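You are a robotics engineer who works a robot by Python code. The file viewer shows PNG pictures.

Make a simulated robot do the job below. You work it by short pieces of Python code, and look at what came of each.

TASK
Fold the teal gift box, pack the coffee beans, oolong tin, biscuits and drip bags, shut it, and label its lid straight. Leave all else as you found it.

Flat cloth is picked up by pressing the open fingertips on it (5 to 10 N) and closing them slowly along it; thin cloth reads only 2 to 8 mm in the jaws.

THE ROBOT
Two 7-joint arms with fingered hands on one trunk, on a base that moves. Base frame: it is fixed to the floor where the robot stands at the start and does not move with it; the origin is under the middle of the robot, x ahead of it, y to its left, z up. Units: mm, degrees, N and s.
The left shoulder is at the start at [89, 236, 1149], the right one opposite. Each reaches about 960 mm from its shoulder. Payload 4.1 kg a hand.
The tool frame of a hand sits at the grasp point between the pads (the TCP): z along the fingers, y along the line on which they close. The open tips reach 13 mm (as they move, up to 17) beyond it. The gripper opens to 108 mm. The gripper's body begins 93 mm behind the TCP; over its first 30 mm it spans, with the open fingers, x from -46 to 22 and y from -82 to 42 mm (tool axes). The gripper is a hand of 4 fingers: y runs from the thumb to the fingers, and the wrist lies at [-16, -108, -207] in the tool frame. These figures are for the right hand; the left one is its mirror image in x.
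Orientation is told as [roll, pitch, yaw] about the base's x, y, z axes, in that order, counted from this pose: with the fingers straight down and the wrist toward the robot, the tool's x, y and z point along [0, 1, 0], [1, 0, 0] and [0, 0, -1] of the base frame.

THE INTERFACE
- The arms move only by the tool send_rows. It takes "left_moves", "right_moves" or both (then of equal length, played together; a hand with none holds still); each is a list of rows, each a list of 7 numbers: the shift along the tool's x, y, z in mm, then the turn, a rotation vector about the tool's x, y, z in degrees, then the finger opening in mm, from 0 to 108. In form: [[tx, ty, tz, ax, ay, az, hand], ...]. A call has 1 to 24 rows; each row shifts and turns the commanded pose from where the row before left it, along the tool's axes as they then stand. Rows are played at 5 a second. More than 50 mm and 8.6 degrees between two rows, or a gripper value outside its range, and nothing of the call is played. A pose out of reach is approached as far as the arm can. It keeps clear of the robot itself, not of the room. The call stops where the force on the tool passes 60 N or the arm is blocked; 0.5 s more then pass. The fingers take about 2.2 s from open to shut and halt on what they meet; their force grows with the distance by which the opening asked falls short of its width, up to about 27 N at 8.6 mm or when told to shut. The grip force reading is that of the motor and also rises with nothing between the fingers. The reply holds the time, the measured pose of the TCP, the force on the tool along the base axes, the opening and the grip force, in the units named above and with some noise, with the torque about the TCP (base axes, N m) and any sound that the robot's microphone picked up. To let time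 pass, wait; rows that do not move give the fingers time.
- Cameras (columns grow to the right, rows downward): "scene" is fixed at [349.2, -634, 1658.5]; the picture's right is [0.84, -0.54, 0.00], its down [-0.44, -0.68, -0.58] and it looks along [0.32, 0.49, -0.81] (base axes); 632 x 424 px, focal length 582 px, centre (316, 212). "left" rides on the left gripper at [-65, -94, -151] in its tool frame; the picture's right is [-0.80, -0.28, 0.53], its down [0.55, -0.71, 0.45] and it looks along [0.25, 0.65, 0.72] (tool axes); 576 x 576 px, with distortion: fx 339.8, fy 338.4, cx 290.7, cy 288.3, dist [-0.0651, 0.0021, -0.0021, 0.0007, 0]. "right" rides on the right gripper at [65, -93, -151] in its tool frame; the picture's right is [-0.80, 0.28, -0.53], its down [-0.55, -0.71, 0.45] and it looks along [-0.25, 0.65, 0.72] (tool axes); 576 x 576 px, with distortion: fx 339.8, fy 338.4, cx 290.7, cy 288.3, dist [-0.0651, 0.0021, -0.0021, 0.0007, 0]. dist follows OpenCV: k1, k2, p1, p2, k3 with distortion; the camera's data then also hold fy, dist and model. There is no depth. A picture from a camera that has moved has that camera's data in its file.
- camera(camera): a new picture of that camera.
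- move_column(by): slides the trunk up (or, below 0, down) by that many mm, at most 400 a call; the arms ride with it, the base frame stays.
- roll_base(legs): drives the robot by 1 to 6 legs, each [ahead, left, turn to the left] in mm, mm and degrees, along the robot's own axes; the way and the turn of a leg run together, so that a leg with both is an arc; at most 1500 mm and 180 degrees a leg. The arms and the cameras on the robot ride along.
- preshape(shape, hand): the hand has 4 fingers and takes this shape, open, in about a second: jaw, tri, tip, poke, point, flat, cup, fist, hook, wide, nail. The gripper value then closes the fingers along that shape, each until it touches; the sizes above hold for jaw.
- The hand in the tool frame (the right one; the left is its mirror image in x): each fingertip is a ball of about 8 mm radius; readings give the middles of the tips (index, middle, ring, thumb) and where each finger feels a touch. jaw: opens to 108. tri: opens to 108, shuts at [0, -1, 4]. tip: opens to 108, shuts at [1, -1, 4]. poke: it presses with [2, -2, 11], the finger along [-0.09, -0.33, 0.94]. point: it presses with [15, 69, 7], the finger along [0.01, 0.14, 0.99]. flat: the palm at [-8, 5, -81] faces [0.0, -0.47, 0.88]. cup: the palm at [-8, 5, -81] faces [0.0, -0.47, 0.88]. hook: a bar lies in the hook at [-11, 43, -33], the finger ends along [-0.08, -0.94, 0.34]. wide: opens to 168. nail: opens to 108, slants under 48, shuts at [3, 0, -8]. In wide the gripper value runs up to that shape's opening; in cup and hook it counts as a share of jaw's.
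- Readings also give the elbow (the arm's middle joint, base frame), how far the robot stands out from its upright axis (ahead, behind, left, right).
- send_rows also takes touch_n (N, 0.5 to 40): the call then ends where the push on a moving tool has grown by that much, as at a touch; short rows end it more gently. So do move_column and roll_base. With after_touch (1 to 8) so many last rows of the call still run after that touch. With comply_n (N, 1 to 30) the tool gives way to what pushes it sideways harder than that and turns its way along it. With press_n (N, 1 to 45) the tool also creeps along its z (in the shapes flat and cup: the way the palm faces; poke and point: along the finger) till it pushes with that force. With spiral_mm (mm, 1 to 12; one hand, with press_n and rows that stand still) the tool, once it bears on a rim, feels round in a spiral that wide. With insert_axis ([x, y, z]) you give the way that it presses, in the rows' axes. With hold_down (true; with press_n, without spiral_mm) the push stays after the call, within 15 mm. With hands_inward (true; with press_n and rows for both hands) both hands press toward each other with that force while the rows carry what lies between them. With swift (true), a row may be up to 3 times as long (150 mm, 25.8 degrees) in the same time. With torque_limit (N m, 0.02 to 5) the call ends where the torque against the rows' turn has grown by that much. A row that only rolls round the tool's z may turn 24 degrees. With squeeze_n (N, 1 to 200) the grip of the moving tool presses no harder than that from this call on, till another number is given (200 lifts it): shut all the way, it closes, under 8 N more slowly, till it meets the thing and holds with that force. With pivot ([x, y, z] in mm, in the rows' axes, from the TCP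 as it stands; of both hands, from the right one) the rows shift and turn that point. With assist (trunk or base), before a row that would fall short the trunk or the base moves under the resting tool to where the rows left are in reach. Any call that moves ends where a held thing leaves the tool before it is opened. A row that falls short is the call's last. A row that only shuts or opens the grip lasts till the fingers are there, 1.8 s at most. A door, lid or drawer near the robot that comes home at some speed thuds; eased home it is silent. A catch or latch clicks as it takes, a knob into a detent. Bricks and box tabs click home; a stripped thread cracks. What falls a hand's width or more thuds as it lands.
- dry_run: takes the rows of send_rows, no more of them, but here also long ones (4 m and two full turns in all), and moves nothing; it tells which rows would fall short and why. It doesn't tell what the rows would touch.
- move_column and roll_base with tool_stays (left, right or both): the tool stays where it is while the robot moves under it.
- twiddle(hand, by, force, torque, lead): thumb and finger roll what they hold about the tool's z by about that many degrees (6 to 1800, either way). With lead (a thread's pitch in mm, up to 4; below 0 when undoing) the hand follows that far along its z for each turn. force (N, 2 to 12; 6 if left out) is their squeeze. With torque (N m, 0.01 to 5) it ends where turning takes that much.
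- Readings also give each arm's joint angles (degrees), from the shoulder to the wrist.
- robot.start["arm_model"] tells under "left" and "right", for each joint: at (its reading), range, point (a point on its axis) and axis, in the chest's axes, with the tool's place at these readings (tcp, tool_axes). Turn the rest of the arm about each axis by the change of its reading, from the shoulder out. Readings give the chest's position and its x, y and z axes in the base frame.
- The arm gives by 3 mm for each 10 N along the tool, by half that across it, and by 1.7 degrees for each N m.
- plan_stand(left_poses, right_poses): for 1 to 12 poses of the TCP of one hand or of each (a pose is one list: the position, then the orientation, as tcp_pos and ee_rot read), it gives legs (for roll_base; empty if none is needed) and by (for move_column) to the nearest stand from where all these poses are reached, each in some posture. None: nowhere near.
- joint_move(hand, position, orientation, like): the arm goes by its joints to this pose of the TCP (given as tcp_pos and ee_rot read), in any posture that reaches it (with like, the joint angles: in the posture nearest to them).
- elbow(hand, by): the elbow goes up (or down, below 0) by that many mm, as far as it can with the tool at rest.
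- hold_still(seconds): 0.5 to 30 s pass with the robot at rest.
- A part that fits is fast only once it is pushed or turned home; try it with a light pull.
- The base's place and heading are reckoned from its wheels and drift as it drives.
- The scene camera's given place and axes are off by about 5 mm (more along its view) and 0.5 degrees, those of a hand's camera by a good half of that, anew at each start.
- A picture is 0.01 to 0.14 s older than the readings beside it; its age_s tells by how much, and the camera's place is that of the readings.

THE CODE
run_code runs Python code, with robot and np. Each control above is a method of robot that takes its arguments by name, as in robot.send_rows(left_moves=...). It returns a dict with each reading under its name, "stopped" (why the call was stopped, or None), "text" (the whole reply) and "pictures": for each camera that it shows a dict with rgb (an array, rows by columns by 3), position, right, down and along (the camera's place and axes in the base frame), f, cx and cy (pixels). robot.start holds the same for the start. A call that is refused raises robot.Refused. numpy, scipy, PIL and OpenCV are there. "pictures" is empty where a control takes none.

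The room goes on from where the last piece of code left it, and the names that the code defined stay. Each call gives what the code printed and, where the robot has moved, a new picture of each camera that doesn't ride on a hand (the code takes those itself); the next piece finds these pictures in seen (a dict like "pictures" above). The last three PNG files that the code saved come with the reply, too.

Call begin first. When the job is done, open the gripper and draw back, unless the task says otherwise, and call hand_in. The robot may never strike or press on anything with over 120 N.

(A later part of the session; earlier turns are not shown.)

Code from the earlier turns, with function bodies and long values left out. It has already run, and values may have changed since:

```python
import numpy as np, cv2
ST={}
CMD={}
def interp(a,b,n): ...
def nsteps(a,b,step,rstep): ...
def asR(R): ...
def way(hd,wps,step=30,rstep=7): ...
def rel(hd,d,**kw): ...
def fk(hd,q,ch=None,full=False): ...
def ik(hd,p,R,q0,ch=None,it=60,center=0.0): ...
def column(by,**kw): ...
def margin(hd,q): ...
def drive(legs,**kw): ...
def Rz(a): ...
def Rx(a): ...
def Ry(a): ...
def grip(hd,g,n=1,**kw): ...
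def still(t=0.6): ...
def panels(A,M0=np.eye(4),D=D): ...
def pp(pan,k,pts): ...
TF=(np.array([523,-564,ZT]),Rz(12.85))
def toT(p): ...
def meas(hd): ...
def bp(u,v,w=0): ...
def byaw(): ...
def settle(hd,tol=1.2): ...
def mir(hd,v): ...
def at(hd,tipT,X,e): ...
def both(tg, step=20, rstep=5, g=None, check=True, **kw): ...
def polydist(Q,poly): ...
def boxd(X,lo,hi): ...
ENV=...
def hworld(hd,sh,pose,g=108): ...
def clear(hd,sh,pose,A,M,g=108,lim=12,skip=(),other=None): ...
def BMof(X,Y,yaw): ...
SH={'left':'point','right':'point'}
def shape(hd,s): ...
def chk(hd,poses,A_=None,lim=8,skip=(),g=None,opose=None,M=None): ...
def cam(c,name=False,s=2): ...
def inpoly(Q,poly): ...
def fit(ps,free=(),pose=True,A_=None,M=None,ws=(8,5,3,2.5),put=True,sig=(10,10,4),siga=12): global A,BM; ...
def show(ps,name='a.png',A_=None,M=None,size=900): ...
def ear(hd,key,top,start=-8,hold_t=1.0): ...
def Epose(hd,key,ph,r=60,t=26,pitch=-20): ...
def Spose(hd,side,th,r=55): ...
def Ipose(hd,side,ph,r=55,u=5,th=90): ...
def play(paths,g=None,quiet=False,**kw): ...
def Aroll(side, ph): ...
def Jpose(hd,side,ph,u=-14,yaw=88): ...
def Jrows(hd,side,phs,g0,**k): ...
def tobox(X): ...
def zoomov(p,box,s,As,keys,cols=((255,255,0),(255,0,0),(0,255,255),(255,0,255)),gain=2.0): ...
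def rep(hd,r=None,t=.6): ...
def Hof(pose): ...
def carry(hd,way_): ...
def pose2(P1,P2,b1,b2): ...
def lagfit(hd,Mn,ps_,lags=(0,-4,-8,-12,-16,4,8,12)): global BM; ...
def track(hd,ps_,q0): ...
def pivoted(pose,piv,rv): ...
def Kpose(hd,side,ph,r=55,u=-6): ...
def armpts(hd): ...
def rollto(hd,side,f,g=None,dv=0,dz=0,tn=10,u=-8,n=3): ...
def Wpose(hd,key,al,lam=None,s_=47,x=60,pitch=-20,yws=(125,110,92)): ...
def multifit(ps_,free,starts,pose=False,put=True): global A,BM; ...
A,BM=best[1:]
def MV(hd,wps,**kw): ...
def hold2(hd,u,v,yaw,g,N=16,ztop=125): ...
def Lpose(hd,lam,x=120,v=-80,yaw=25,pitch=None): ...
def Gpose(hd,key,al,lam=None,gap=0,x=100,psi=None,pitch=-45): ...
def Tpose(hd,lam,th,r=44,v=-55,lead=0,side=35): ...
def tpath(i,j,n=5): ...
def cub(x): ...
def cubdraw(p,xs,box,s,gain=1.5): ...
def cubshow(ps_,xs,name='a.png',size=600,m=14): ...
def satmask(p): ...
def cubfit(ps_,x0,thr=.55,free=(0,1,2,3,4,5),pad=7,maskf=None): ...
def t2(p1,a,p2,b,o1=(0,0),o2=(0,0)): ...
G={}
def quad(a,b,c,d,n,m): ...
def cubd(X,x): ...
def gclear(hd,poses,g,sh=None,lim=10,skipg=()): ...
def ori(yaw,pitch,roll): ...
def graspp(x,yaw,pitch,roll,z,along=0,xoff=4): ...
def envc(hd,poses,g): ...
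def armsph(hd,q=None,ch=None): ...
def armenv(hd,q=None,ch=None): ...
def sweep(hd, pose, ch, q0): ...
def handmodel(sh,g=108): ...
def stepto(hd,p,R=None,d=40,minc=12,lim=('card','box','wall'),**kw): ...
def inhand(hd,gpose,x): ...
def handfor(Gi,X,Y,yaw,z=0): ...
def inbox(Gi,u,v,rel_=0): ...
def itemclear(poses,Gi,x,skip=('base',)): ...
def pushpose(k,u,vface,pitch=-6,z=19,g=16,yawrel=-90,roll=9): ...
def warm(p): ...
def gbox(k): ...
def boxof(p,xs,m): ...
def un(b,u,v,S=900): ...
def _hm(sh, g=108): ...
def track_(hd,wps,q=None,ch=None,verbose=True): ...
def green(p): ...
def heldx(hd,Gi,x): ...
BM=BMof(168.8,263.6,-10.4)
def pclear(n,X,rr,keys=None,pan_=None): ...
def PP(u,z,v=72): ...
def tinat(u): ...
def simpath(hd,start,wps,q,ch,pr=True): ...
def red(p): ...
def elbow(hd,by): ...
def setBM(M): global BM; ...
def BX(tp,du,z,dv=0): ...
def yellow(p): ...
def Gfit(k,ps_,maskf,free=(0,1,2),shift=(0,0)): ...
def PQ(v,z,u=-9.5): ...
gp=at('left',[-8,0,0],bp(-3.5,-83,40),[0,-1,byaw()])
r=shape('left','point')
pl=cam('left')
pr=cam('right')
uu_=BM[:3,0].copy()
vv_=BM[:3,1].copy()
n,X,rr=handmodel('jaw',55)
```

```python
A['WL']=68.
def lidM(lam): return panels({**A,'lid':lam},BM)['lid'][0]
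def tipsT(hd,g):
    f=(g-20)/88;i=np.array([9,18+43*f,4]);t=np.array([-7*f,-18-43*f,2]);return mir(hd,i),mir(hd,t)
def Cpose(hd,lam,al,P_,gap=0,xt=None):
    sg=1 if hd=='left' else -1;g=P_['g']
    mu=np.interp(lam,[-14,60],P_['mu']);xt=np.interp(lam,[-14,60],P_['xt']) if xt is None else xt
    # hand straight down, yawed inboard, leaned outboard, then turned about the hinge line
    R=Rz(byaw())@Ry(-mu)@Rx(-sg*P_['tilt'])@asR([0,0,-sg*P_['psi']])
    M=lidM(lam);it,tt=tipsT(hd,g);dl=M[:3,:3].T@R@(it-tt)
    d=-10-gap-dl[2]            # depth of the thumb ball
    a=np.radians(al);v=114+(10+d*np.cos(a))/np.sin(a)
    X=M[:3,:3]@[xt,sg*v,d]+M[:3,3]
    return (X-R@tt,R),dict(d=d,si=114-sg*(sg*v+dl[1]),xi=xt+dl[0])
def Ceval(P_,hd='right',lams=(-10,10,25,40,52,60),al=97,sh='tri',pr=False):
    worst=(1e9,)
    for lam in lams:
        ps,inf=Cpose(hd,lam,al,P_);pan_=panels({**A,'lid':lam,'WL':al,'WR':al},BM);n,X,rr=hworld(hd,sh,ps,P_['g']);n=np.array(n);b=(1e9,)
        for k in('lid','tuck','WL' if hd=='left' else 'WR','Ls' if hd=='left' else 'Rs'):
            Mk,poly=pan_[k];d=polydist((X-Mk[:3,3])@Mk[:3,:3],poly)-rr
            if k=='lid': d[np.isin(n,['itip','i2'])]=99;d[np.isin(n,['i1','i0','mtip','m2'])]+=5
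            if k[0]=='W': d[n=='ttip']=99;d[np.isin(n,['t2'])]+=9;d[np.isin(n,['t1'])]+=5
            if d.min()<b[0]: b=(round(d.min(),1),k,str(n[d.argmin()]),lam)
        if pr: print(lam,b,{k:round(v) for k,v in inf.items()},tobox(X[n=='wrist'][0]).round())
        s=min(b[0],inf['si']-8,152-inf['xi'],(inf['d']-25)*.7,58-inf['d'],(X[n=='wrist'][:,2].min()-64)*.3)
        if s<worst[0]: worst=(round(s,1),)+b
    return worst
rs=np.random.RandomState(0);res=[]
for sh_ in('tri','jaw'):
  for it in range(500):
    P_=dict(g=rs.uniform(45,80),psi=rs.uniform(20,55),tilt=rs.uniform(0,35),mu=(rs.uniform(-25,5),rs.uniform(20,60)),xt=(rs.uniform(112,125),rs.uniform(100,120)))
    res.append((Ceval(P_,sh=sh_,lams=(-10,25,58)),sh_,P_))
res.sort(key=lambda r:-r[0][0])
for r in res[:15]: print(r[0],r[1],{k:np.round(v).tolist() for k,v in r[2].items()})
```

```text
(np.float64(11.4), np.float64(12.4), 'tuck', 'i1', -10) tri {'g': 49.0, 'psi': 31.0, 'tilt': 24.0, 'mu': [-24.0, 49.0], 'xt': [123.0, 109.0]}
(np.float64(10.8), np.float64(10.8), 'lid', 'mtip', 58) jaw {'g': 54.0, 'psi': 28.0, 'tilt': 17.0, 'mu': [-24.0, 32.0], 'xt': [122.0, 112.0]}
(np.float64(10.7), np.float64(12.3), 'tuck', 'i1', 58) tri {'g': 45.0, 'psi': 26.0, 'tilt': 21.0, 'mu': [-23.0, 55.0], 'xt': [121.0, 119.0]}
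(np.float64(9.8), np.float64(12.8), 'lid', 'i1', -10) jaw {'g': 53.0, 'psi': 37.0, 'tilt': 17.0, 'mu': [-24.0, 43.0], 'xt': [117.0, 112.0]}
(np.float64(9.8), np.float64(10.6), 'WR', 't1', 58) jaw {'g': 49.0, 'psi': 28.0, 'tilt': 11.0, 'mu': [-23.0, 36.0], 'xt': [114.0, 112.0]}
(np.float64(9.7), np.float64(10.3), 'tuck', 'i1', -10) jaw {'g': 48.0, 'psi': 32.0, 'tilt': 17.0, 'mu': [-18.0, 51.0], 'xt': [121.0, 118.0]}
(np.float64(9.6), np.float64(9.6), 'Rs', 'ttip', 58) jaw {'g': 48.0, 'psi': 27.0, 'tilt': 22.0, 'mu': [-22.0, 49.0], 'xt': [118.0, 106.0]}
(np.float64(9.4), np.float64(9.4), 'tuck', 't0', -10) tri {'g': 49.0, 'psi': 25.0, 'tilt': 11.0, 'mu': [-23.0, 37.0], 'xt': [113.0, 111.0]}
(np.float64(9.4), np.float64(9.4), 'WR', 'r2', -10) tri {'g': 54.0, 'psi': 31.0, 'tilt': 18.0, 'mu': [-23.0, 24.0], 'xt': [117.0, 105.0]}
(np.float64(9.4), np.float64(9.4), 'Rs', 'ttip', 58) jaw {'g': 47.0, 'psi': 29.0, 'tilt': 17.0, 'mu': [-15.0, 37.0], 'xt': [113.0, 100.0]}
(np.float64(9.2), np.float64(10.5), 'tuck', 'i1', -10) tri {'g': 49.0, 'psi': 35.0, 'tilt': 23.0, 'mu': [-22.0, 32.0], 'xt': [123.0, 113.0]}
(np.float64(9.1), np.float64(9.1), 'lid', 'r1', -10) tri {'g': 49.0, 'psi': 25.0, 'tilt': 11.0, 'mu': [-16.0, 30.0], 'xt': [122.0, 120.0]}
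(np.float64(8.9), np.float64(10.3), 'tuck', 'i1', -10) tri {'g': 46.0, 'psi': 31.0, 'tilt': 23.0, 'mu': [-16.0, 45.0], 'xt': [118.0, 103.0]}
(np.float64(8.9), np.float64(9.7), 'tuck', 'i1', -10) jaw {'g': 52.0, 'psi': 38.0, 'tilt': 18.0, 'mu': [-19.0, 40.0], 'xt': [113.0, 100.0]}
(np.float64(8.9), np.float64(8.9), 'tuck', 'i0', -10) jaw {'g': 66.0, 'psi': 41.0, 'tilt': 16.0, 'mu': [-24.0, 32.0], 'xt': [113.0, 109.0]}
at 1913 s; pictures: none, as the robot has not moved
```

```python
PC=dict(g=52,psi=32,tilt=18,mu=(-20,42),xt=(120,110))
print(Ceval(PC,pr=True,sh='tri'));print(Ceval(PC,pr=True,sh='jaw'))
print(toT(ST['chest position']),ST['left_joint angles'],ST['right_joint angles'])
def armtrack(hd,poses,q,ch):
    mm=1e9;em=0;cl={};qs=[]
    cur=fk(hd,q,ch)
    for j,w in enumerate(poses):
        for ww in interp(cur,w,max(1,nsteps(cur,w,50,12))):
            q,e=ik(hd,*ww,q,ch)
        cur=w;em=max(em,e);mm=min(mm,margin(hd,q).min());qs.append(q.round().astype(int).tolist())
        c=armenv(hd,q,ch)
        for k in('card','cam','disp'): cl[k]=min(cl.get(k,1e9),c[k])
    return round(mm),round(em,3),cl,qs
for back,left,hdg,cz in((607,170,0,517),(700,135,-10.8,517),(700,135,-10.8,440),(650,125,-10.8,517),(650,125,-10.8,590),(760,145,-10.8,480)):
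    ch=(np.array([165-back,261+left,cz*1.]),Rz(hdg));print(back,left,hdg,cz)
    for h_ in('left','right'):
        poses=[Cpose(h_,lam,97,PC)[0] for lam in(-12,10,30,45,60)]
        r=armtrack(h_,poses,np.array(ST[h_+'_joint angles']),ch);print('  ',h_,r[:3],r[3][0],r[3][-1])
```

```text
-10 (np.float64(9.6), 'lid', 'r1', -10) {'d': 42, 'si': 39, 'xi': 126} [[  59. -232.  393.]]
10 (np.float64(10.2), 'WR', 'r2', 10) {'d': 42, 'si': 39, 'xi': 120} [[ -37. -232.  367.]]
25 (np.float64(10.7), 'WR', 'r2', 25) {'d': 42, 'si': 39, 'xi': 116} [[-101. -232.  329.]]
40 (np.float64(11.3), 'WR', 'r2', 40) {'d': 42, 'si': 39, 'xi': 111} [[-153. -232.  278.]]
52 (np.float64(11.8), 'WR', 'r2', 52) {'d': 42, 'si': 39, 'xi': 108} [[-184. -232.  229.]]
60 (np.float64(8.0), 'Rs', 'ttip', 60) {'d': 42, 'si': 39, 'xi': 106} [[-199. -232.  194.]]
(np.float64(8.0), np.float64(8.0), 'Rs', 'ttip', 60)
-10 (np.float64(10.7), 'tuck', 'i1', -10) {'d': 42, 'si': 39, 'xi': 126} [[  59. -232.  393.]]
10 (np.float64(13.0), 'lid', 'i1', 10) {'d': 42, 'si': 39, 'xi': 120} [[ -37. -232.  367.]]
25 (np.float64(13.9), 'lid', 'i1', 25) {'d': 42, 'si': 39, 'xi': 116} [[-101. -232.  329.]]
40 (np.float64(13.8), 'lid', 'mtip', 40) {'d': 42, 'si': 39, 'xi': 111} [[-153. -232.  278.]]
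52 (np.float64(13.5), 'lid', 'mtip', 52) {'d': 42, 'si': 39, 'xi': 108} [[-184. -232.  229.]]
60 (np.float64(8.0), 'Rs', 'ttip', 60) {'d': 42, 'si': 39, 'xi': 106} [[-199. -232.  194.]]
(np.float64(8.0), np.float64(8.0), 'Rs', 'ttip', 60)
[-441.7  429.4  516.2] [79.0, 7.8, -90.7, 93.3, 37.6, -79.6, 101.5] [6.2, 40.6, 21.2, 123.1, 65.4, -88.1, -13.6]
607 170 0 517
   left (44, np.float64(0.001), {'card': 146, 'cam': 721, 'disp': 87}) [79, 23, -79, 65, 100, -44, 18] [22, 21, -54, 90, -38, -12, 60]
   right (22, np.float64(0.0), {'card': 496, 'cam': 399, 'disp': 474}) [34, 30, -1, 90, 57, -90, 9] [-10, 19, -6, 119, 43, -27, -33]
700 135 -10.8 517
   left (44, np.float64(0.001), {'card': 146, 'cam': 688, 'disp': 100}) [76, 30, -72, 46, 110, -52, -1] [19, 28, -40, 87, -23, -5, 48]
   right (37, np.float64(0.001), {'card': 496, 'cam': 405, 'disp': 471}) [63, 15, -14, 44, 57, -76, -5] [13, 15, -21, 98, 36, -24, -26]
700 135 -10.8 440
   left (42, np.float64(0.0), {'card': 146, 'cam': 717, 'disp': 90}) [80, 35, -70, 53, 108, -56, 6] [26, 38, -47, 98, -20, -15, 57]
   right (33, np.float64(0.001), {'card': 496, 'cam': 463, 'disp': 467}) [65, 18, -14, 51, 58, -82, 1] [15, 15, -19, 107, 29, -33, -16]
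650 125 -10.8 517
   left (41, np.float64(0.001), {'card': 146, 'cam': 681, 'disp': 89}) [75, 41, -80, 71, 106, -42, 14] [13, 31, -41, 94, -34, -7, 58]
   right (32, np.float64(0.0), {'card': 496, 'cam': 407, 'disp': 469}) [51, 16, -14, 68, 54, -83, 5] [6, 15, -22, 107, 30, -25, -23]
650 125 -10.8 590
   left (44, np.float64(0.001), {'card': 146, 'cam': 651, 'disp': 104}) [71, 36, -82, 63, 109, -38, 6] [9, 21, -33, 83, -30, 4, 43]
   right (35, np.float64(0.001), {'card': 496, 'cam': 352, 'disp': 475}) [49, 14, -14, 60, 52, -76, -2] [6, 16, -25, 97, 40, -14, -33]
760 145 -10.8 480
   left (34, np.float64(0.13), {'card': 176, 'cam': 698, 'disp': 104}) [74, 22, -48, 36, 90, -64, -4] [27, 27, -38, 86, 9, -11, 20]
   right (33, np.float64(0.132), {'card': 498, 'cam': 388, 'disp': 469}) [74, 22, -48, 35, 90, -64, -5] [27, 27, -38, 86, 9, -11, 20]
at 1913 s; pictures: none, as the robot has not moved
```

```python
_armenv0=armenv
def armenv(hd,q=None,ch=None):
    o=_armenv0(hd,q,ch);X,rr=armsph(hd,q,ch);o['table']=round((boxd(X,*ENV['table'])-rr).min());return o
def Kpose2(lam,th,g=52,r=42,v=5,gap=0,hd='left'):
    # thumb ball on the tuck's outer face at r, finger balls on the lid's outer face
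    M=lidM(lam);t=np.radians(th)
    xt=157+r*np.cos(t)+10*np.sin(t);dt=r*np.sin(t)-10*np.cos(t)
    it,tt=tipsT(hd,g);L_=np.hypot(*(it-tt)[1:]);dd=-10-gap-dt;dx=-np.sqrt(L_**2-dd**2)
    w=M[:3,:3]@[dx,0,dd];pitch=-np.degrees(np.arctan2(w[2],w@uu_))-np.degrees(np.arctan2((it-tt)[2],(it-tt)[1]))
    R=ori(byaw(),pitch,0);X=M[:3,:3]@[xt,v,dt]+M[:3,3]
    return (X-R@tt,R),dict(pitch=pitch,xi=xt+dx,th=tobox(X)[0].round())
def Backpose(gap=0,z=62,v=-10,yaw=82.5,roll=0): 
    R=ori(byaw()+yaw,0,roll);return (bp(83+gap+12,v,z),R)
SH0=dict(SH)
for lam,th in((60,55),(60,75),(60,92),(61,108),(65,108),(69,105)):
    ps,inf=Kpose2(lam,th,g=56);Ax={**A,'lid':lam,'tuck':th,'WL':90,'WR':90};n,X,rr=hworld('left','jaw',ps,56)
    tip=tobox(pp(panels(Ax,BM),'tuck',[(68.4,0,-2)]))[0].round()
    print(lam,th,inf,'tip',tip,clear('left','jaw',ps,Ax,BM,56,lim=9,skip=('itip','mtip','rtip','ttip'),other=hworld('right','jaw',Backpose(),108)),clear('left','jaw',ps,Ax,BM,56,lim=12).get('F'))
Ax={**A,'lid':60,'WL':90,'WR':90};pan_=panels(Ax,BM)
for yaw in(80,82.5,85,88):
    n,X,rr=hworld('right','jaw',Backpose(yaw=yaw),108);Mk,poly=pan_['B'];d=polydist((X-Mk[:3,3])@Mk[:3,:3],poly)-rr
    print(yaw,[(f,round(min(d[i] for i in range(len(n)) if n[i][0]==f),1)) for f in 'imt'])
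qr=np.array(ST['right_joint angles']);ql=qr*[1,1,1,1,1,1,1]
for cx,cy,hdg,cz in((-442,429,0,517),(-470,380,0,470),(-470,340,0,470),(-485,386,-10.8,470),(-450,380,-10.8,450)):
    ch=(np.array([cx,cy,cz*1.]),Rz(hdg));print(cx,cy,hdg,cz)
    for h_ in('left','right'):
        poses=[Cpose(h_,lam,97,PC)[0] for lam in(-12,10,30,45,60)]
        poses+=[Kpose2(60,55,56)[0],Kpose2(65,108,56)[0]] if h_=='left' else [Backpose()]
        r=armtrack(h_,poses,qr.copy(),ch);print('  ',h_,r[:3],r[3][0],r[3][4],r[3][-1],'q6',[q[5] for q in r[3]])
```

```text
60 55 {'pitch': np.float64(-4.499087900152419), 'xi': np.float64(129.48550219943053), 'th': array([-97.,   5., 147.])} tip [-118.   -0.  128.] {'lid': 'i2:8'} None
60 75 {'pitch': np.float64(-13.96986101447928), 'xi': np.float64(124.91118023680767), 'th': array([-92.,   5., 133.])} tip [-105.   -0.  108.] {'lid': 'i2:8'} None
60 92 {'pitch': np.float64(-18.897802907087073), 'xi': np.float64(117.22583094531903), 'th': array([-83.,   5., 123.])} tip [-89.  -0.  96.] {'lid': 'i2:8'} None
61 108 {'pitch': np.float64(-20.748211531970576), 'xi': np.float64(106.01145133961137), 'th': array([-74.,   5., 114.])} tip [-71.   0.  86.] {'lid': 'i2:8'} None
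65 108 {'pitch': np.float64(-24.748211531970583), 'xi': np.float64(106.01145133961137), 'th': array([-76.,   5., 103.])} tip [-72.  -0.  76.] {'lid': 'i2:8'} None
69 105 {'pitch': np.float64(-28.896162262125152), 'xi': np.float64(108.40556383752201), 'th': array([-80.,   5.,  92.])} tip [-75.  -0.  65.] {'lid': 'i2:8'} ttip:9
80 [('i', np.float64(2.5)), ('m', np.float64(23.3)), ('t', np.float64(-1.9))]
82.5 [('i', np.float64(0.1)), ('m', np.float64(20.4)), ('t', np.float64(0.6))]
85 [('i', np.float64(-2.4)), ('m', np.float64(17.5)), ('t', np.float64(3.0))]
88 [('i', np.float64(-5.5)), ('m', np.float64(13.9)), ('t', np.float64(6.0))]
-442 429 0 517
   left (0, np.float64(0.001), {'card': 146, 'cam': 587, 'disp': 104}) [58, 3, -23, 62, 51, -78, 7] [11, 8, -38, 101, 17, -23, -13] [12, -15, -48, 87, -44, -59, 49] q6 [-78, -72, -58, -42, -23, -84, -59]
   right (22, np.float64(0.001), {'card': 358, 'cam': 396, 'disp': 426}) [34, 30, -1, 90, 57, -90, 9] [-10, 19, -6, 119, 43, -27, -32] [41, 31, -32, 73, 73, -68, -48] q6 [-90, -79, -63, -47, -27, -68]
-470 380 0 470
   left (0, np.float64(0.001), {'card': 146, 'cam': 582, 'disp': 104}) [62, 8, -20, 60, 56, -82, 5] [14, 12, -31, 107, 27, -31, -18] [13, -15, -40, 96, -37, -62, 35] q6 [-82, -76, -63, -49, -31, -89, -62]
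   right (20, np.float64(0.001), {'card': 358, 'cam': 422, 'disp': 426}) [41, 28, -5, 89, 55, -92, 15] [-4, 17, -12, 121, 24, -31, -16] [49, 31, -39, 71, 76, -67, -41] q6 [-92, -82, -67, -51, -31, -67]
-470 340 0 470
   left (0, np.float64(0.001), {'card': 146, 'cam': 576, 'disp': 104}) [60, 11, -19, 63, 58, -85, 3] [12, 14, -27, 110, 36, -32, -24] [9, -16, -36, 101, -35, -61, 27] q6 [-85, -77, -64, -50, -32, -90, -61]
   right (21, np.float64(0.0), {'card': 358, 'cam': 408, 'disp': 426}) [41, 25, -7, 90, 53, -92, 18] [-3, 15, -18, 120, 14, -31, -8] [52, 29, -45, 71, 77, -63, -37] q6 [-92, -82, -67, -51, -31, -63]
-485 386 -10.8 470
   left (0, np.float64(0.001), {'card': 146, 'cam': 577, 'disp': 104}) [54, 18, -14, 71, 55, -86, 9] [7, 15, -22, 112, 25, -31, -16] [9, -17, -28, 101, -40, -61, 29] q6 [-86, -78, -64, -50, -31, -89, -61]
   right (29, np.float64(0.0), {'card': 358, 'cam': 431, 'disp': 426}) [54, 18, -13, 71, 55, -86, 9] [7, 15, -21, 112, 26, -31, -17] [65, 13, -46, 42, 84, -65, -57] q6 [-86, -78, -64, -50, -31, -65]
-450 380 -10.8 450
   left (0, np.float64(0.001), {'card': 146, 'cam': 577, 'disp': 93}) [50, 19, -13, 83, 55, -91, 15] [4, 16, -23, 119, 21, -34, -12] [6, -15, -33, 108, -41, -67, 29] q6 [-91, -82, -68, -53, -34, -95, -67]
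   right (22, np.float64(0.0), {'card': 358, 'cam': 440, 'disp': 426}) [50, 20, -13, 83, 56, -91, 15] [4, 16, -22, 120, 22, -34, -13] [58, 20, -47, 64, 79, -66, -43] q6 [-91, -82, -68, -53, -34, -66]
at 1913 s; pictures: none, as the robot has not moved
```

```python
stepto('left',bp(-70,90,250),ori(byaw()-15,0,0),d=60)
shape('left','jaw')
drive([[-25,-60,0]],touch_n=8);column(-40)
elbow('left',-170)
print(toT(ST['chest position']),meas('left')[0],meas('right')[0],ST['left_joint angles'],ST['right_joint angles'])
pl=cam('left');pr=cam('right');sc=cam('scene')
fit([pl],[],put=False);fit([pr],[],put=False);fit([sc],['lid','WL','WR','tuck'],put=False);show([pl,pr],size=750)
```

```text
[114. 362. 249.] {'card': 379, 'wall': 569, 'box': 200, 'cam': 591, 'disp': 331, 'table': 364} elbow [ 15. 763. 504.] [ 80.  35. -89. 121.  39. -72.  89.]
left jaw [[-8.9, 60.4, 4.3], [9.3, 57.1, 4.1], [28.4, 49.4, 2.2], [7.5, -57.0, 3.5]] 102.8
t=1919.9 stop=
  left p=[ 90.  304.7 248.4] r=[  0.1   0.  -25.7] F=[0.1 0.6 0.8] w=104.3 gf=0.0 q=[ 80  35 -89 121  39 -72  89]
  right p=[ 58.7 -69.7 252.3] r=[  0.4 -10.1  30.4] F=[ 0.3  1.  -0.6] w=103.6 gf=0.1 q=[  6  40  21 123  65 -88 -14]
[-19.7, -299.5, 12.6] [-16.1, -300.7, 1299.0]
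t=1921.1 stop=
  left p=[ 88.4 303.5 209.4] r=[  0.1   0.  -25.7] F=[-0.5 -0.1  0.1] w=104.3 gf=0.1 q=[ 80  35 -89 121  39 -72  89]
  right p=[ 58.4 -68.  214. ] r=[  0.4 -10.1  30.4] F=[0.2 0.5 0.5] w=103.6 gf=0.0 q=[  6  40  21 123  65 -88 -14]
elbow [-56. 683. 298.] {'card': 362, 'wall': 593, 'box': 189, 'cam': 571, 'disp': 176, 'table': 226} [ 56.  23. -62. 119.  30. -92.  64.] None
[-467.   374.9  478.7] [ 89.6 305.1 209.5] [ 58.8 -68.1 213.5] [55.9, 23.4, -61.7, 118.6, 30.0, -92.3, 64.0] [6.1, 40.4, 21.1, 122.9, 65.3, -87.9, -13.9]
fit [166.1 263.9 -10.7] {} [136] med 0.25
fit [164.9 263.1 -10.6] {} [265] med 0.26
fit [167.9 267.1 -10. ] {'lid': -13.9, 'WL': 68.0, 'WR': 59.9, 'tuck': 59.1} [295] med 0.24
at 1922 s; pictures: scene, a.png
```

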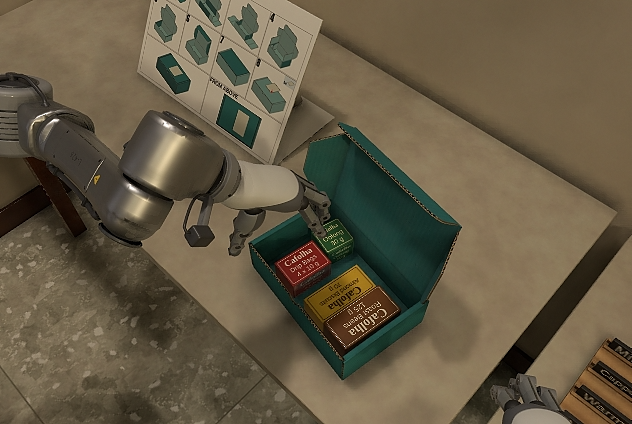

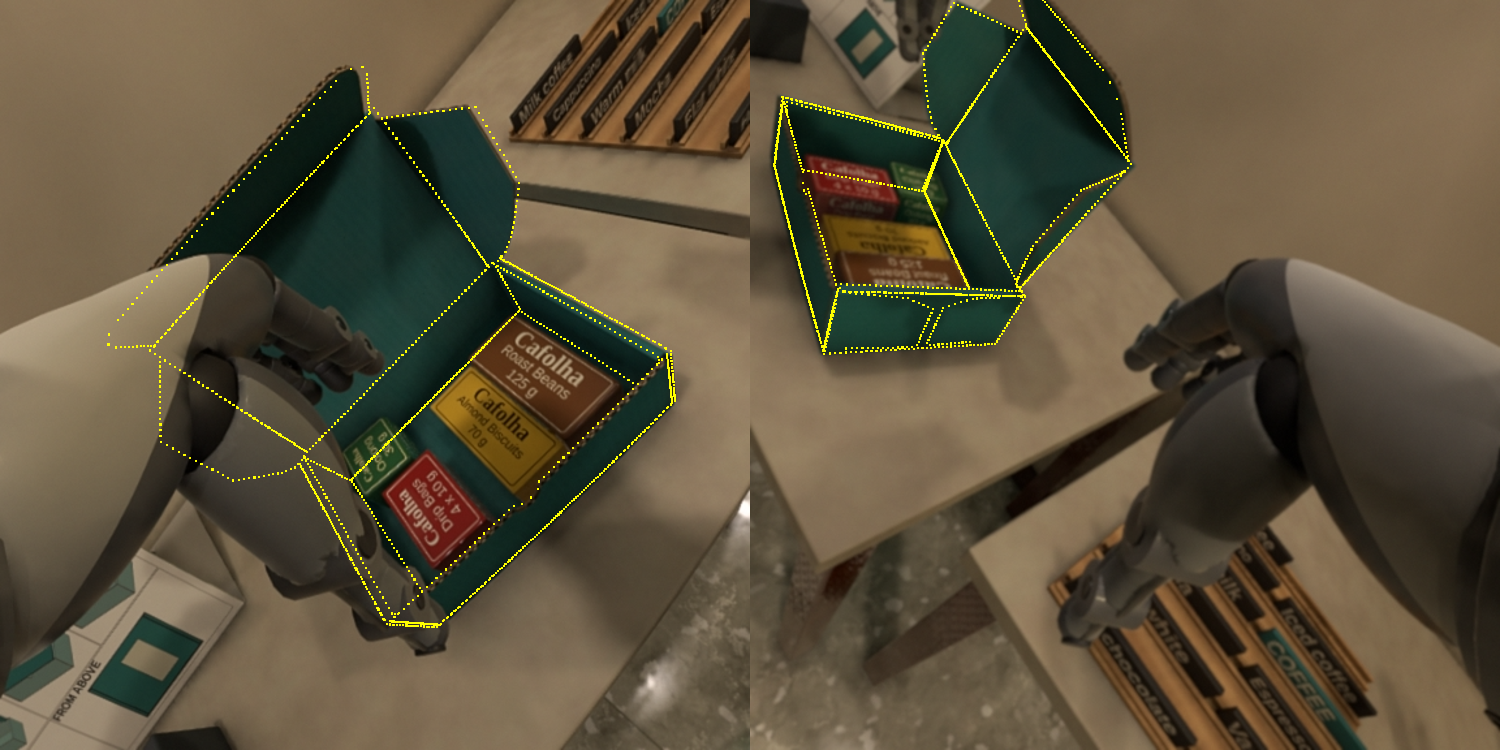

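```python
setBM(BMof(165.5,263.5,-10.65));uu_=BM[:3,0].copy();vv_=BM[:3,1].copy()
A.update(lid=-13.,WL=68.,WR=60.5,tuck=59.5)
SG={'left':1,'right':-1}
def sh_(ps,d): return (ps[0]+np.array(d,float),ps[1])
play({'left':[CMD['left']]*2,'right':[CMD['right']]*2},{'left':52,'right':52},quiet=True,squeeze_n=200);still(.5)
print(ST['left_fingertips'],ST['right_fingertips'],tipsT('left',52))
pre={h:Cpose(h,-13,54,PC,gap=9)[0] for h in SG}
for h in SG:
    s=SG[h]
    wps=[sh_(pre[h],s*85*vv_-110*uu_+[0,0,20]),sh_(pre[h],s*75*vv_),sh_(pre[h],s*25*vv_)]
    print(h,chk(h,way(h,wps+[pre[h]],10,4),lim=25));o=track_(h,wps,verbose=False);print(o[-1],min(x[3] for x in o),[x[2][5] for x in o[::3]])
```

```text
[[-8.9, 32.8, 3.7], [9.9, 34.5, 3.9], [26.4, 33.3, 0.0], [3.4, -33.9, 2.9]] [[9.1, 33.6, 5.5], [-9.8, 33.9, 3.9], [-27.2, 33.4, 0.5], [-3.3, -33.6, 3.2]] (array([-9. , 33.6,  4. ]), array([  2.5, -33.6,   2. ]))
left {'WL': (10.0, 'itip', 39), 'lid': (9.0, 'itip', 39), 'tuck': (19.0, 'i1', 40)}
(array([297., 398., 200.]), np.float64(0.0), array([ 68.,  24., -44.,  58.,  84., -69.,   4.]), 46, 105, 122, 235) 27 [np.float64(-86.0), np.float64(-73.0), np.float64(-72.0), np.float64(-70.0)]
right {'lid': (9.0, 'itip', 32), 'WR': (5.0, 'ttip', 33), 'tuck': (19.0, 'i1', 33)}
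(array([239.,  90., 200.]), np.float64(0.0), array([ 41.,  31.,  -3.,  84.,  59., -91.,  10.]), 24, 545, 122, 615) 15 [np.float64(-91.0), np.float64(-100.0), np.float64(-92.0)]
at 1925 s; pictures: scene
```

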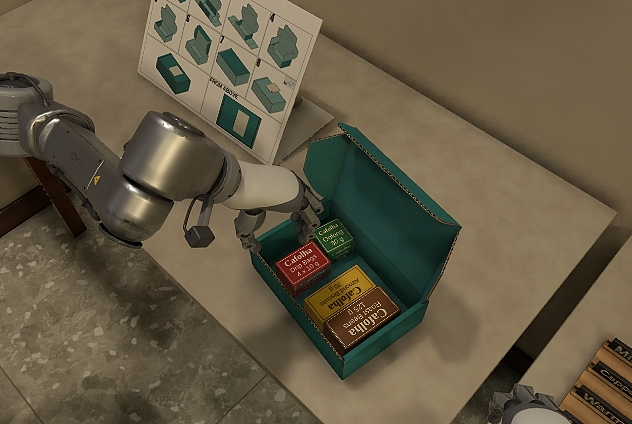

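```python
for h in SG:
    s=SG[h]
    for w in [sh_(pre[h],s*85*vv_-110*uu_+[0,0,20]),sh_(pre[h],s*75*vv_),sh_(pre[h],s*25*vv_)]: stepto(h,*w,d=70,minc=30)
    MV(h,[pre[h]],step=5,touch_n=3,allow=3);settle(h)
pl=cam('left');pr=cam('right');sc=cam('scene')
fit([pl],[],put=False);fit([pr],[],put=False);show([pl,pr],size=800)
```

```text
[199. 480. 220.] {'card': 196, 'wall': 408, 'box': 198, 'cam': 720, 'disp': 228, 'table': 271} elbow [-79. 800. 342.] [ 53.  41. -38.  94.  82. -74.  18.]
[308. 450. 200.] {'card': 94, 'wall': 300, 'box': 172, 'cam': 716, 'disp': 235, 'table': 301} elbow [-24. 687. 382.] [ 66.  26. -40.  56.  84. -73.  -1.]
[298. 398. 200.] {'card': 107, 'wall': 311, 'box': 126, 'cam': 716, 'disp': 228, 'table': 294} elbow [-18. 667. 372.] [ 66.  23. -41.  59.  81. -71.   4.]
[121.  52. 218.] {'card': 630, 'wall': 526, 'box': 191, 'cam': 420, 'disp': 665, 'table': 248} elbow [-220.  -90.  229.] [ 25.  39.   4. 111.  68. -98.  20.]
[229.  40. 200.] {'card': 594, 'wall': 416, 'box': 165, 'cam': 416, 'disp': 655, 'table': 233} elbow [-139.  -66.  272.] [ 39.  37.  -3.  84.  65. -91.   8.]
[239.  90. 199.] {'card': 545, 'wall': 407, 'box': 122, 'cam': 416, 'disp': 621, 'table': 217} elbow [-130.  -41.  264.] [ 40.  34.  -6.  86.  62. -90.  12.]
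fit [167.4 261.3 -10.7] {} [194] med 0.55
fit [168.4 262.2 -11.1] {} [202] med 0.68
at 1948 s; pictures: scene, a.png
```

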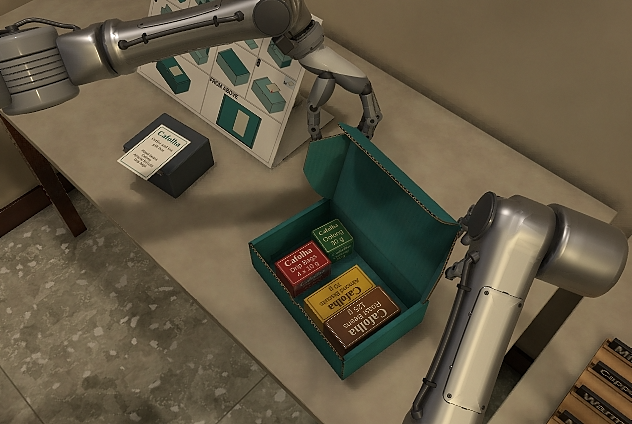

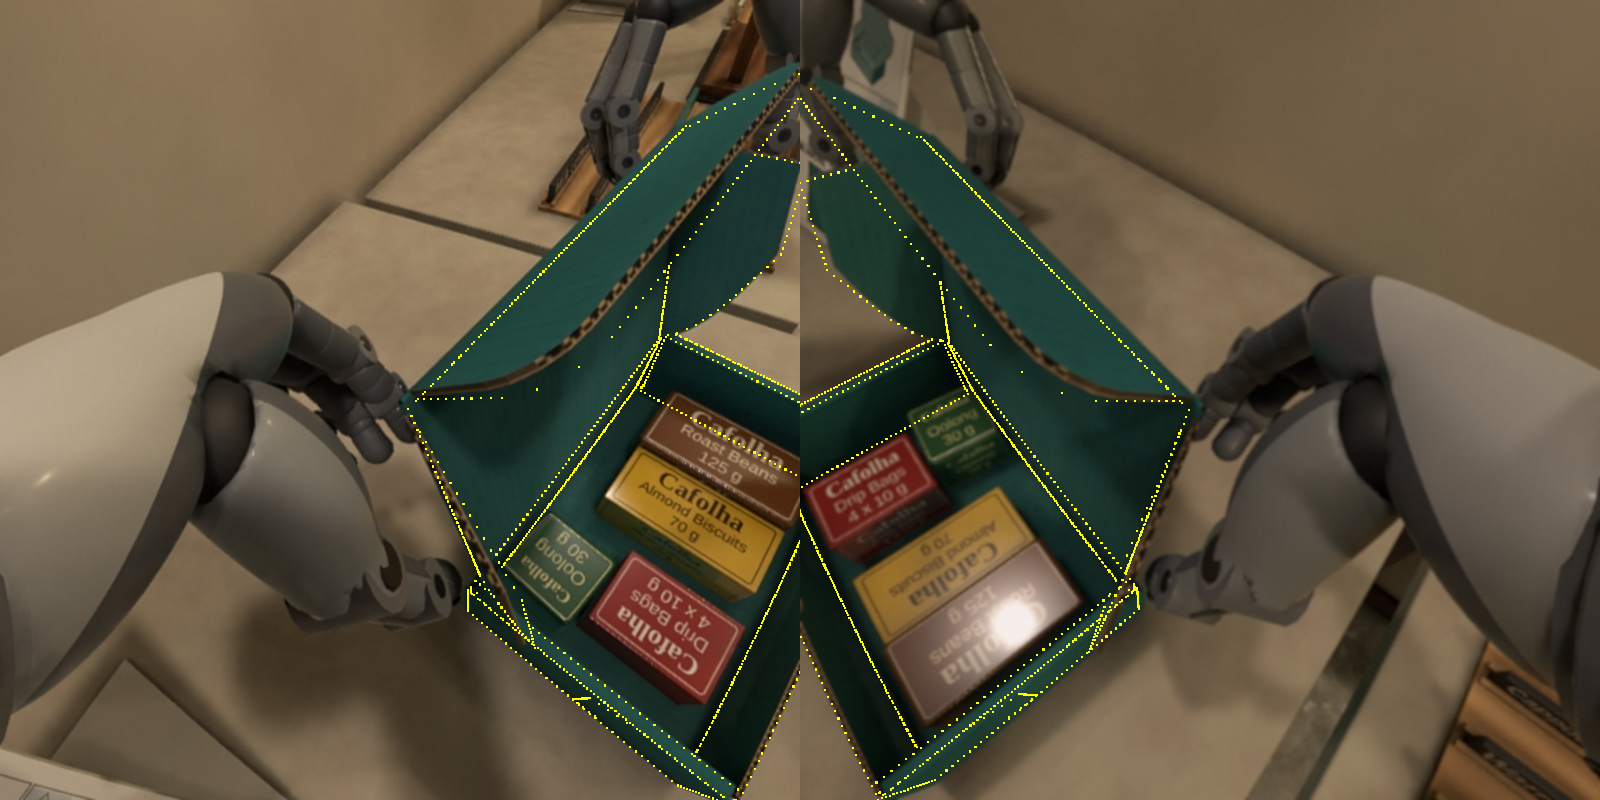

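```python
M_old=BM.copy()
A2,M2=fit([pl,pr],['lid','WL','WR','tuck'],put=False);A.update(A2);setBM(M2)
def rep2(r=None,t=.6):
    r2=still(t)
    for h in SG: print(' ',h,'F',(BM[:3,:3].T@TF[1].T@r2[h+'_mean force']).round(1),'w',r2[h+'_gripper_width'],r2.get(h+'_touch'),'q',np.round(r2[h+'_joint angles']).astype(int))
    hs=[l for l in ((r['text'] if r else '')+'\n'+r2['text']).split('\n') if 'heard' in l]
    if hs: print(hs)
def look(free=('lid','WL','WR','tuck'),guess={},pose=True,name='a.png',size=800):
    global pl,pr
    pl=cam('left');pr=cam('right');A2,M2=fit([pl,pr],list(free),A_={**A,**guess},put=False,pose=pose);A.update(A2);setBM(M2)
    if name: show([pl,pr],name=name,size=size)
r=both({h:[Cpose(h,-13,al,PC,gap=6)[0] for al in(60,70,80)] for h in SG},step=3,rstep=2,touch_n=7,quiet=True);rep2(r)
look(guess=dict(WL=79,WR=79,lid=-11))
```

```text
fit [165.9 261.8 -10.6] {'lid': -14.1, 'WL': 65.4, 'WR': 64.4, 'tuck': 63.4} [201, 198] med 0.56
  left F [-0.3  1.2 -0.4] w 52.0 [None, None, None, [-4.3, -31.2, 4.7]] q [ 67  21 -44  62  79 -69  10]
  right F [-0.  -1.   0.1] w 51.4 [None, None, None, [3.7, -31.6, 5.2]] q [ 41  31  -9  88  59 -89  16]
fit [165.3 262.5 -10.6] {'lid': -14.6, 'WL': 81.5, 'WR': 79.1, 'tuck': 83.8} [166, 174] med 0.45
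at 1951 s; pictures: scene, a.png
```

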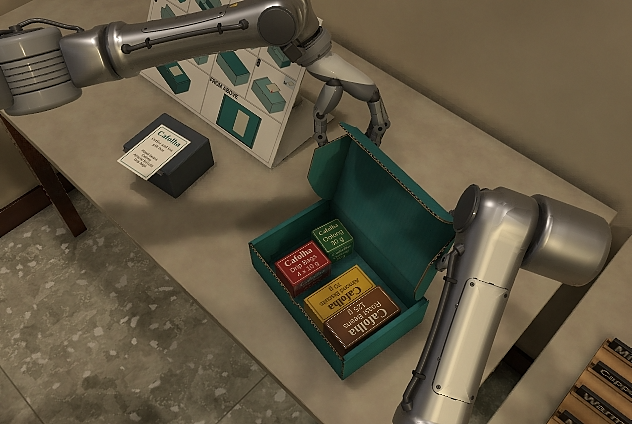

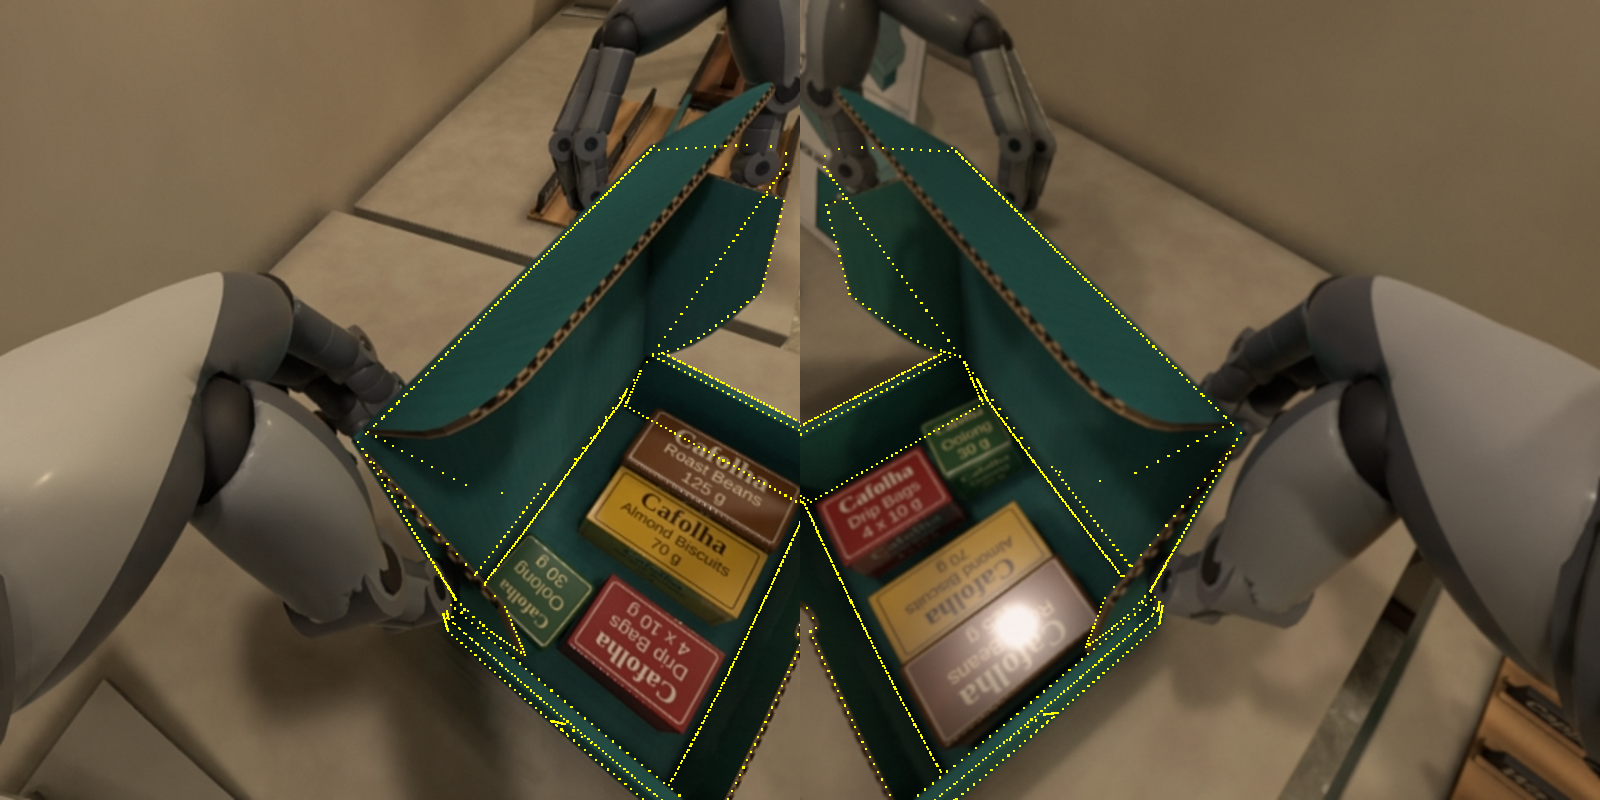

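```python
A['tuck']=60.
r=both({h:[Cpose(h,-13,88,PC,gap=5)[0],Cpose(h,-13,95,PC,gap=3)[0]] for h in SG},step=3,rstep=2,touch_n=7,quiet=True);rep2(r)
for lams in((-8,-3),(3,8),(13,18)):
    r=both({h:[Cpose(h,l,95,PC)[0] for l in lams] for h in SG},step=4,rstep=2,touch_n=5,quiet=True);print(lams);rep2(r)
    if r['bad']: break
    look(('lid','WL','WR'),guess=dict(WL=94,WR=94,lid=lams[-1]))
```

```text
left F [ 0.   1.7 -1.2] w 52.2 [None, None, None, [-2.5, -30.3, 5.1]] q [ 67  21 -45  64  78 -69  12]
  right F [-0.1 -2.  -1.2] w 51.1 [None, None, None, [2.4, -29.9, 4.8]] q [ 41  30  -9  89  58 -89  17]
(-8, -3)
  left F [ 0.2  1.  -0.4] w 52.2 [None, None, None, [-2.7, -30.1, 5.4]] q [ 60  26 -45  82  69 -64  19]
  right F [ 0.2 -1.3  0.3] w 51.6 [None, None, None, [1.9, -30.4, 5.5]] q [ 34  30  -8 100  54 -85  18]
fit [165.5 262.1 -10.7] {'lid': -2.3, 'WL': 94.1, 'WR': 94.7} [161, 182] med 0.49
(3, 8)
  left F [0.4 1.1 0.9] w 51.7 [[-11.7, 27.8, 4.6], None, None, [-1.7, -30.8, 6.1]] q [ 52  29 -45  94  59 -58  22]
  right F [ 0.2 -1.6  0.3] w 52.2 [None, None, None, [1.8, -30.5, 5.6]] q [ 27  30  -9 110  47 -80  16]
fit [165.1 262.8 -10.7] {'lid': 7.9, 'WL': 96.2, 'WR': 92.6} [152, 170] med 0.48
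(13, 18)
  left F [0.6 1.3 1.2] w 51.0 [[-12.1, 27.3, 6.4], None, None, [-1.6, -29.1, 6.2]] q [ 46  30 -46 102  48 -54  24]
  right F [-0.2 -1.3  0.6] w 52.2 [None, None, None, [2.0, -30.1, 5.0]] q [ 20  28  -9 117  40 -73  13]
fit [165.8 262.4 -10.7] {'lid': 18.3, 'WL': 93.6, 'WR': 93.1} [141, 175] med 0.46
at 1961 s; pictures: scene, a.png
```

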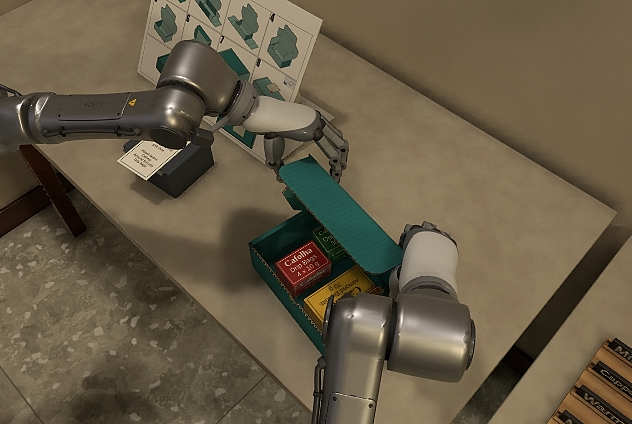

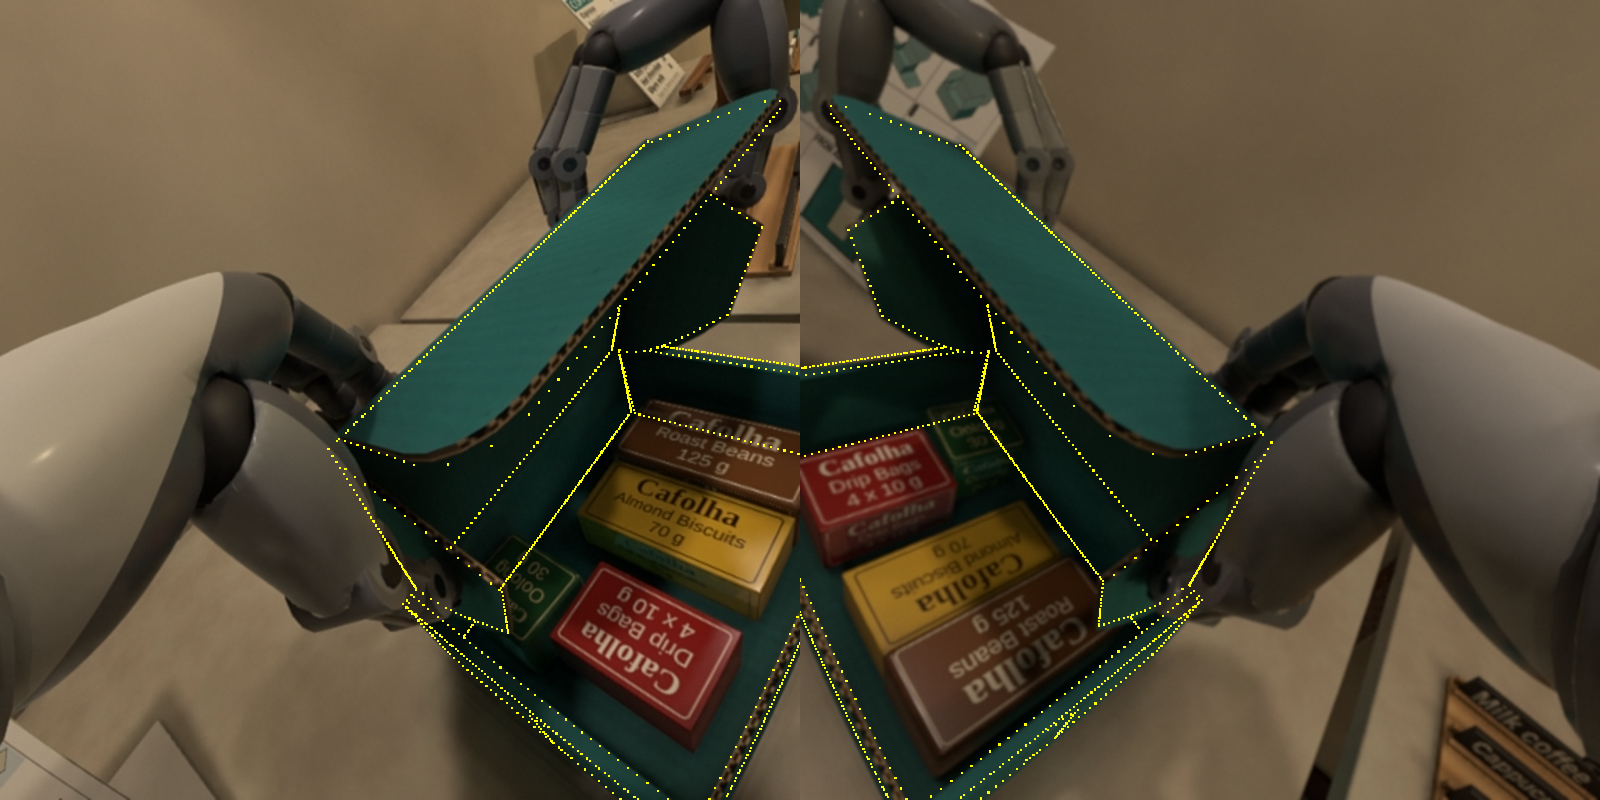

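```python
for lams in((23,28,33),(38,43,48),(53,57)):
    r=both({h:[Cpose(h,l,96.5,PC)[0] for l in lams] for h in SG},step=3,rstep=2,touch_n=3.5,quiet=True);print(lams);rep2(r)
    look(('lid','WL','WR'),guess=dict(WL=95,WR=95,lid=lams[-1]))
    if r['bad']: break
```

```text
(23, 28, 33)
  left F [0.3 1.1 1.9] w 51.3 [[-10.8, 28.1, 5.9], None, None, [-2.7, -29.7, 5.0]] q [ 36  30 -45 108  31 -45  23]
  right F [ 0.1 -1.3 -0.1] w 51.2 [None, None, None, [1.7, -29.9, 6.0]] q [ 11  25 -11 123  30 -61   7]
fit [165.4 262.1 -10.8] {'lid': 32.3, 'WL': 95.9, 'WR': 93.5} [140, 171] med 0.45
(38, 43, 48)
  left F [0.6 1.4 1.3] w 51.9 [[-12.2, 27.9, 6.2], None, None, [-2.3, -30.2, 5.7]] q [ 25  27 -45 108  17 -33  18]
  right F [ 1.  -1.4  0.5] w 53.0 [[11.9, 27.5, 6.1], None, None, [1.6, -30.1, 5.2]] q [  2  21 -14 123  22 -45  -2]
fit [164.4 261.5 -10.7] {'lid': 46.8, 'WL': 97.0, 'WR': 93.5} [157, 183] med 0.32
(53, 57)
  left F [-0.1  1.2  2.2] w 51.7 [[-11.9, 27.7, 5.6], None, None, [-1.3, -28.7, 4.2]] q [ 20  24 -44 106  10 -23  13]
  right F [-0.4 -1.4  0.2] w 51.6 [None, None, None, [2.3, -29.9, 5.1]] q [ -3  20 -15 121  21 -32  -8]
fit [163.9 261.2 -10.4] {'lid': 55.8, 'WL': 95.5, 'WR': 94.3} [149, 186] med 0.52
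at 1970 s; pictures: scene, a.png
```

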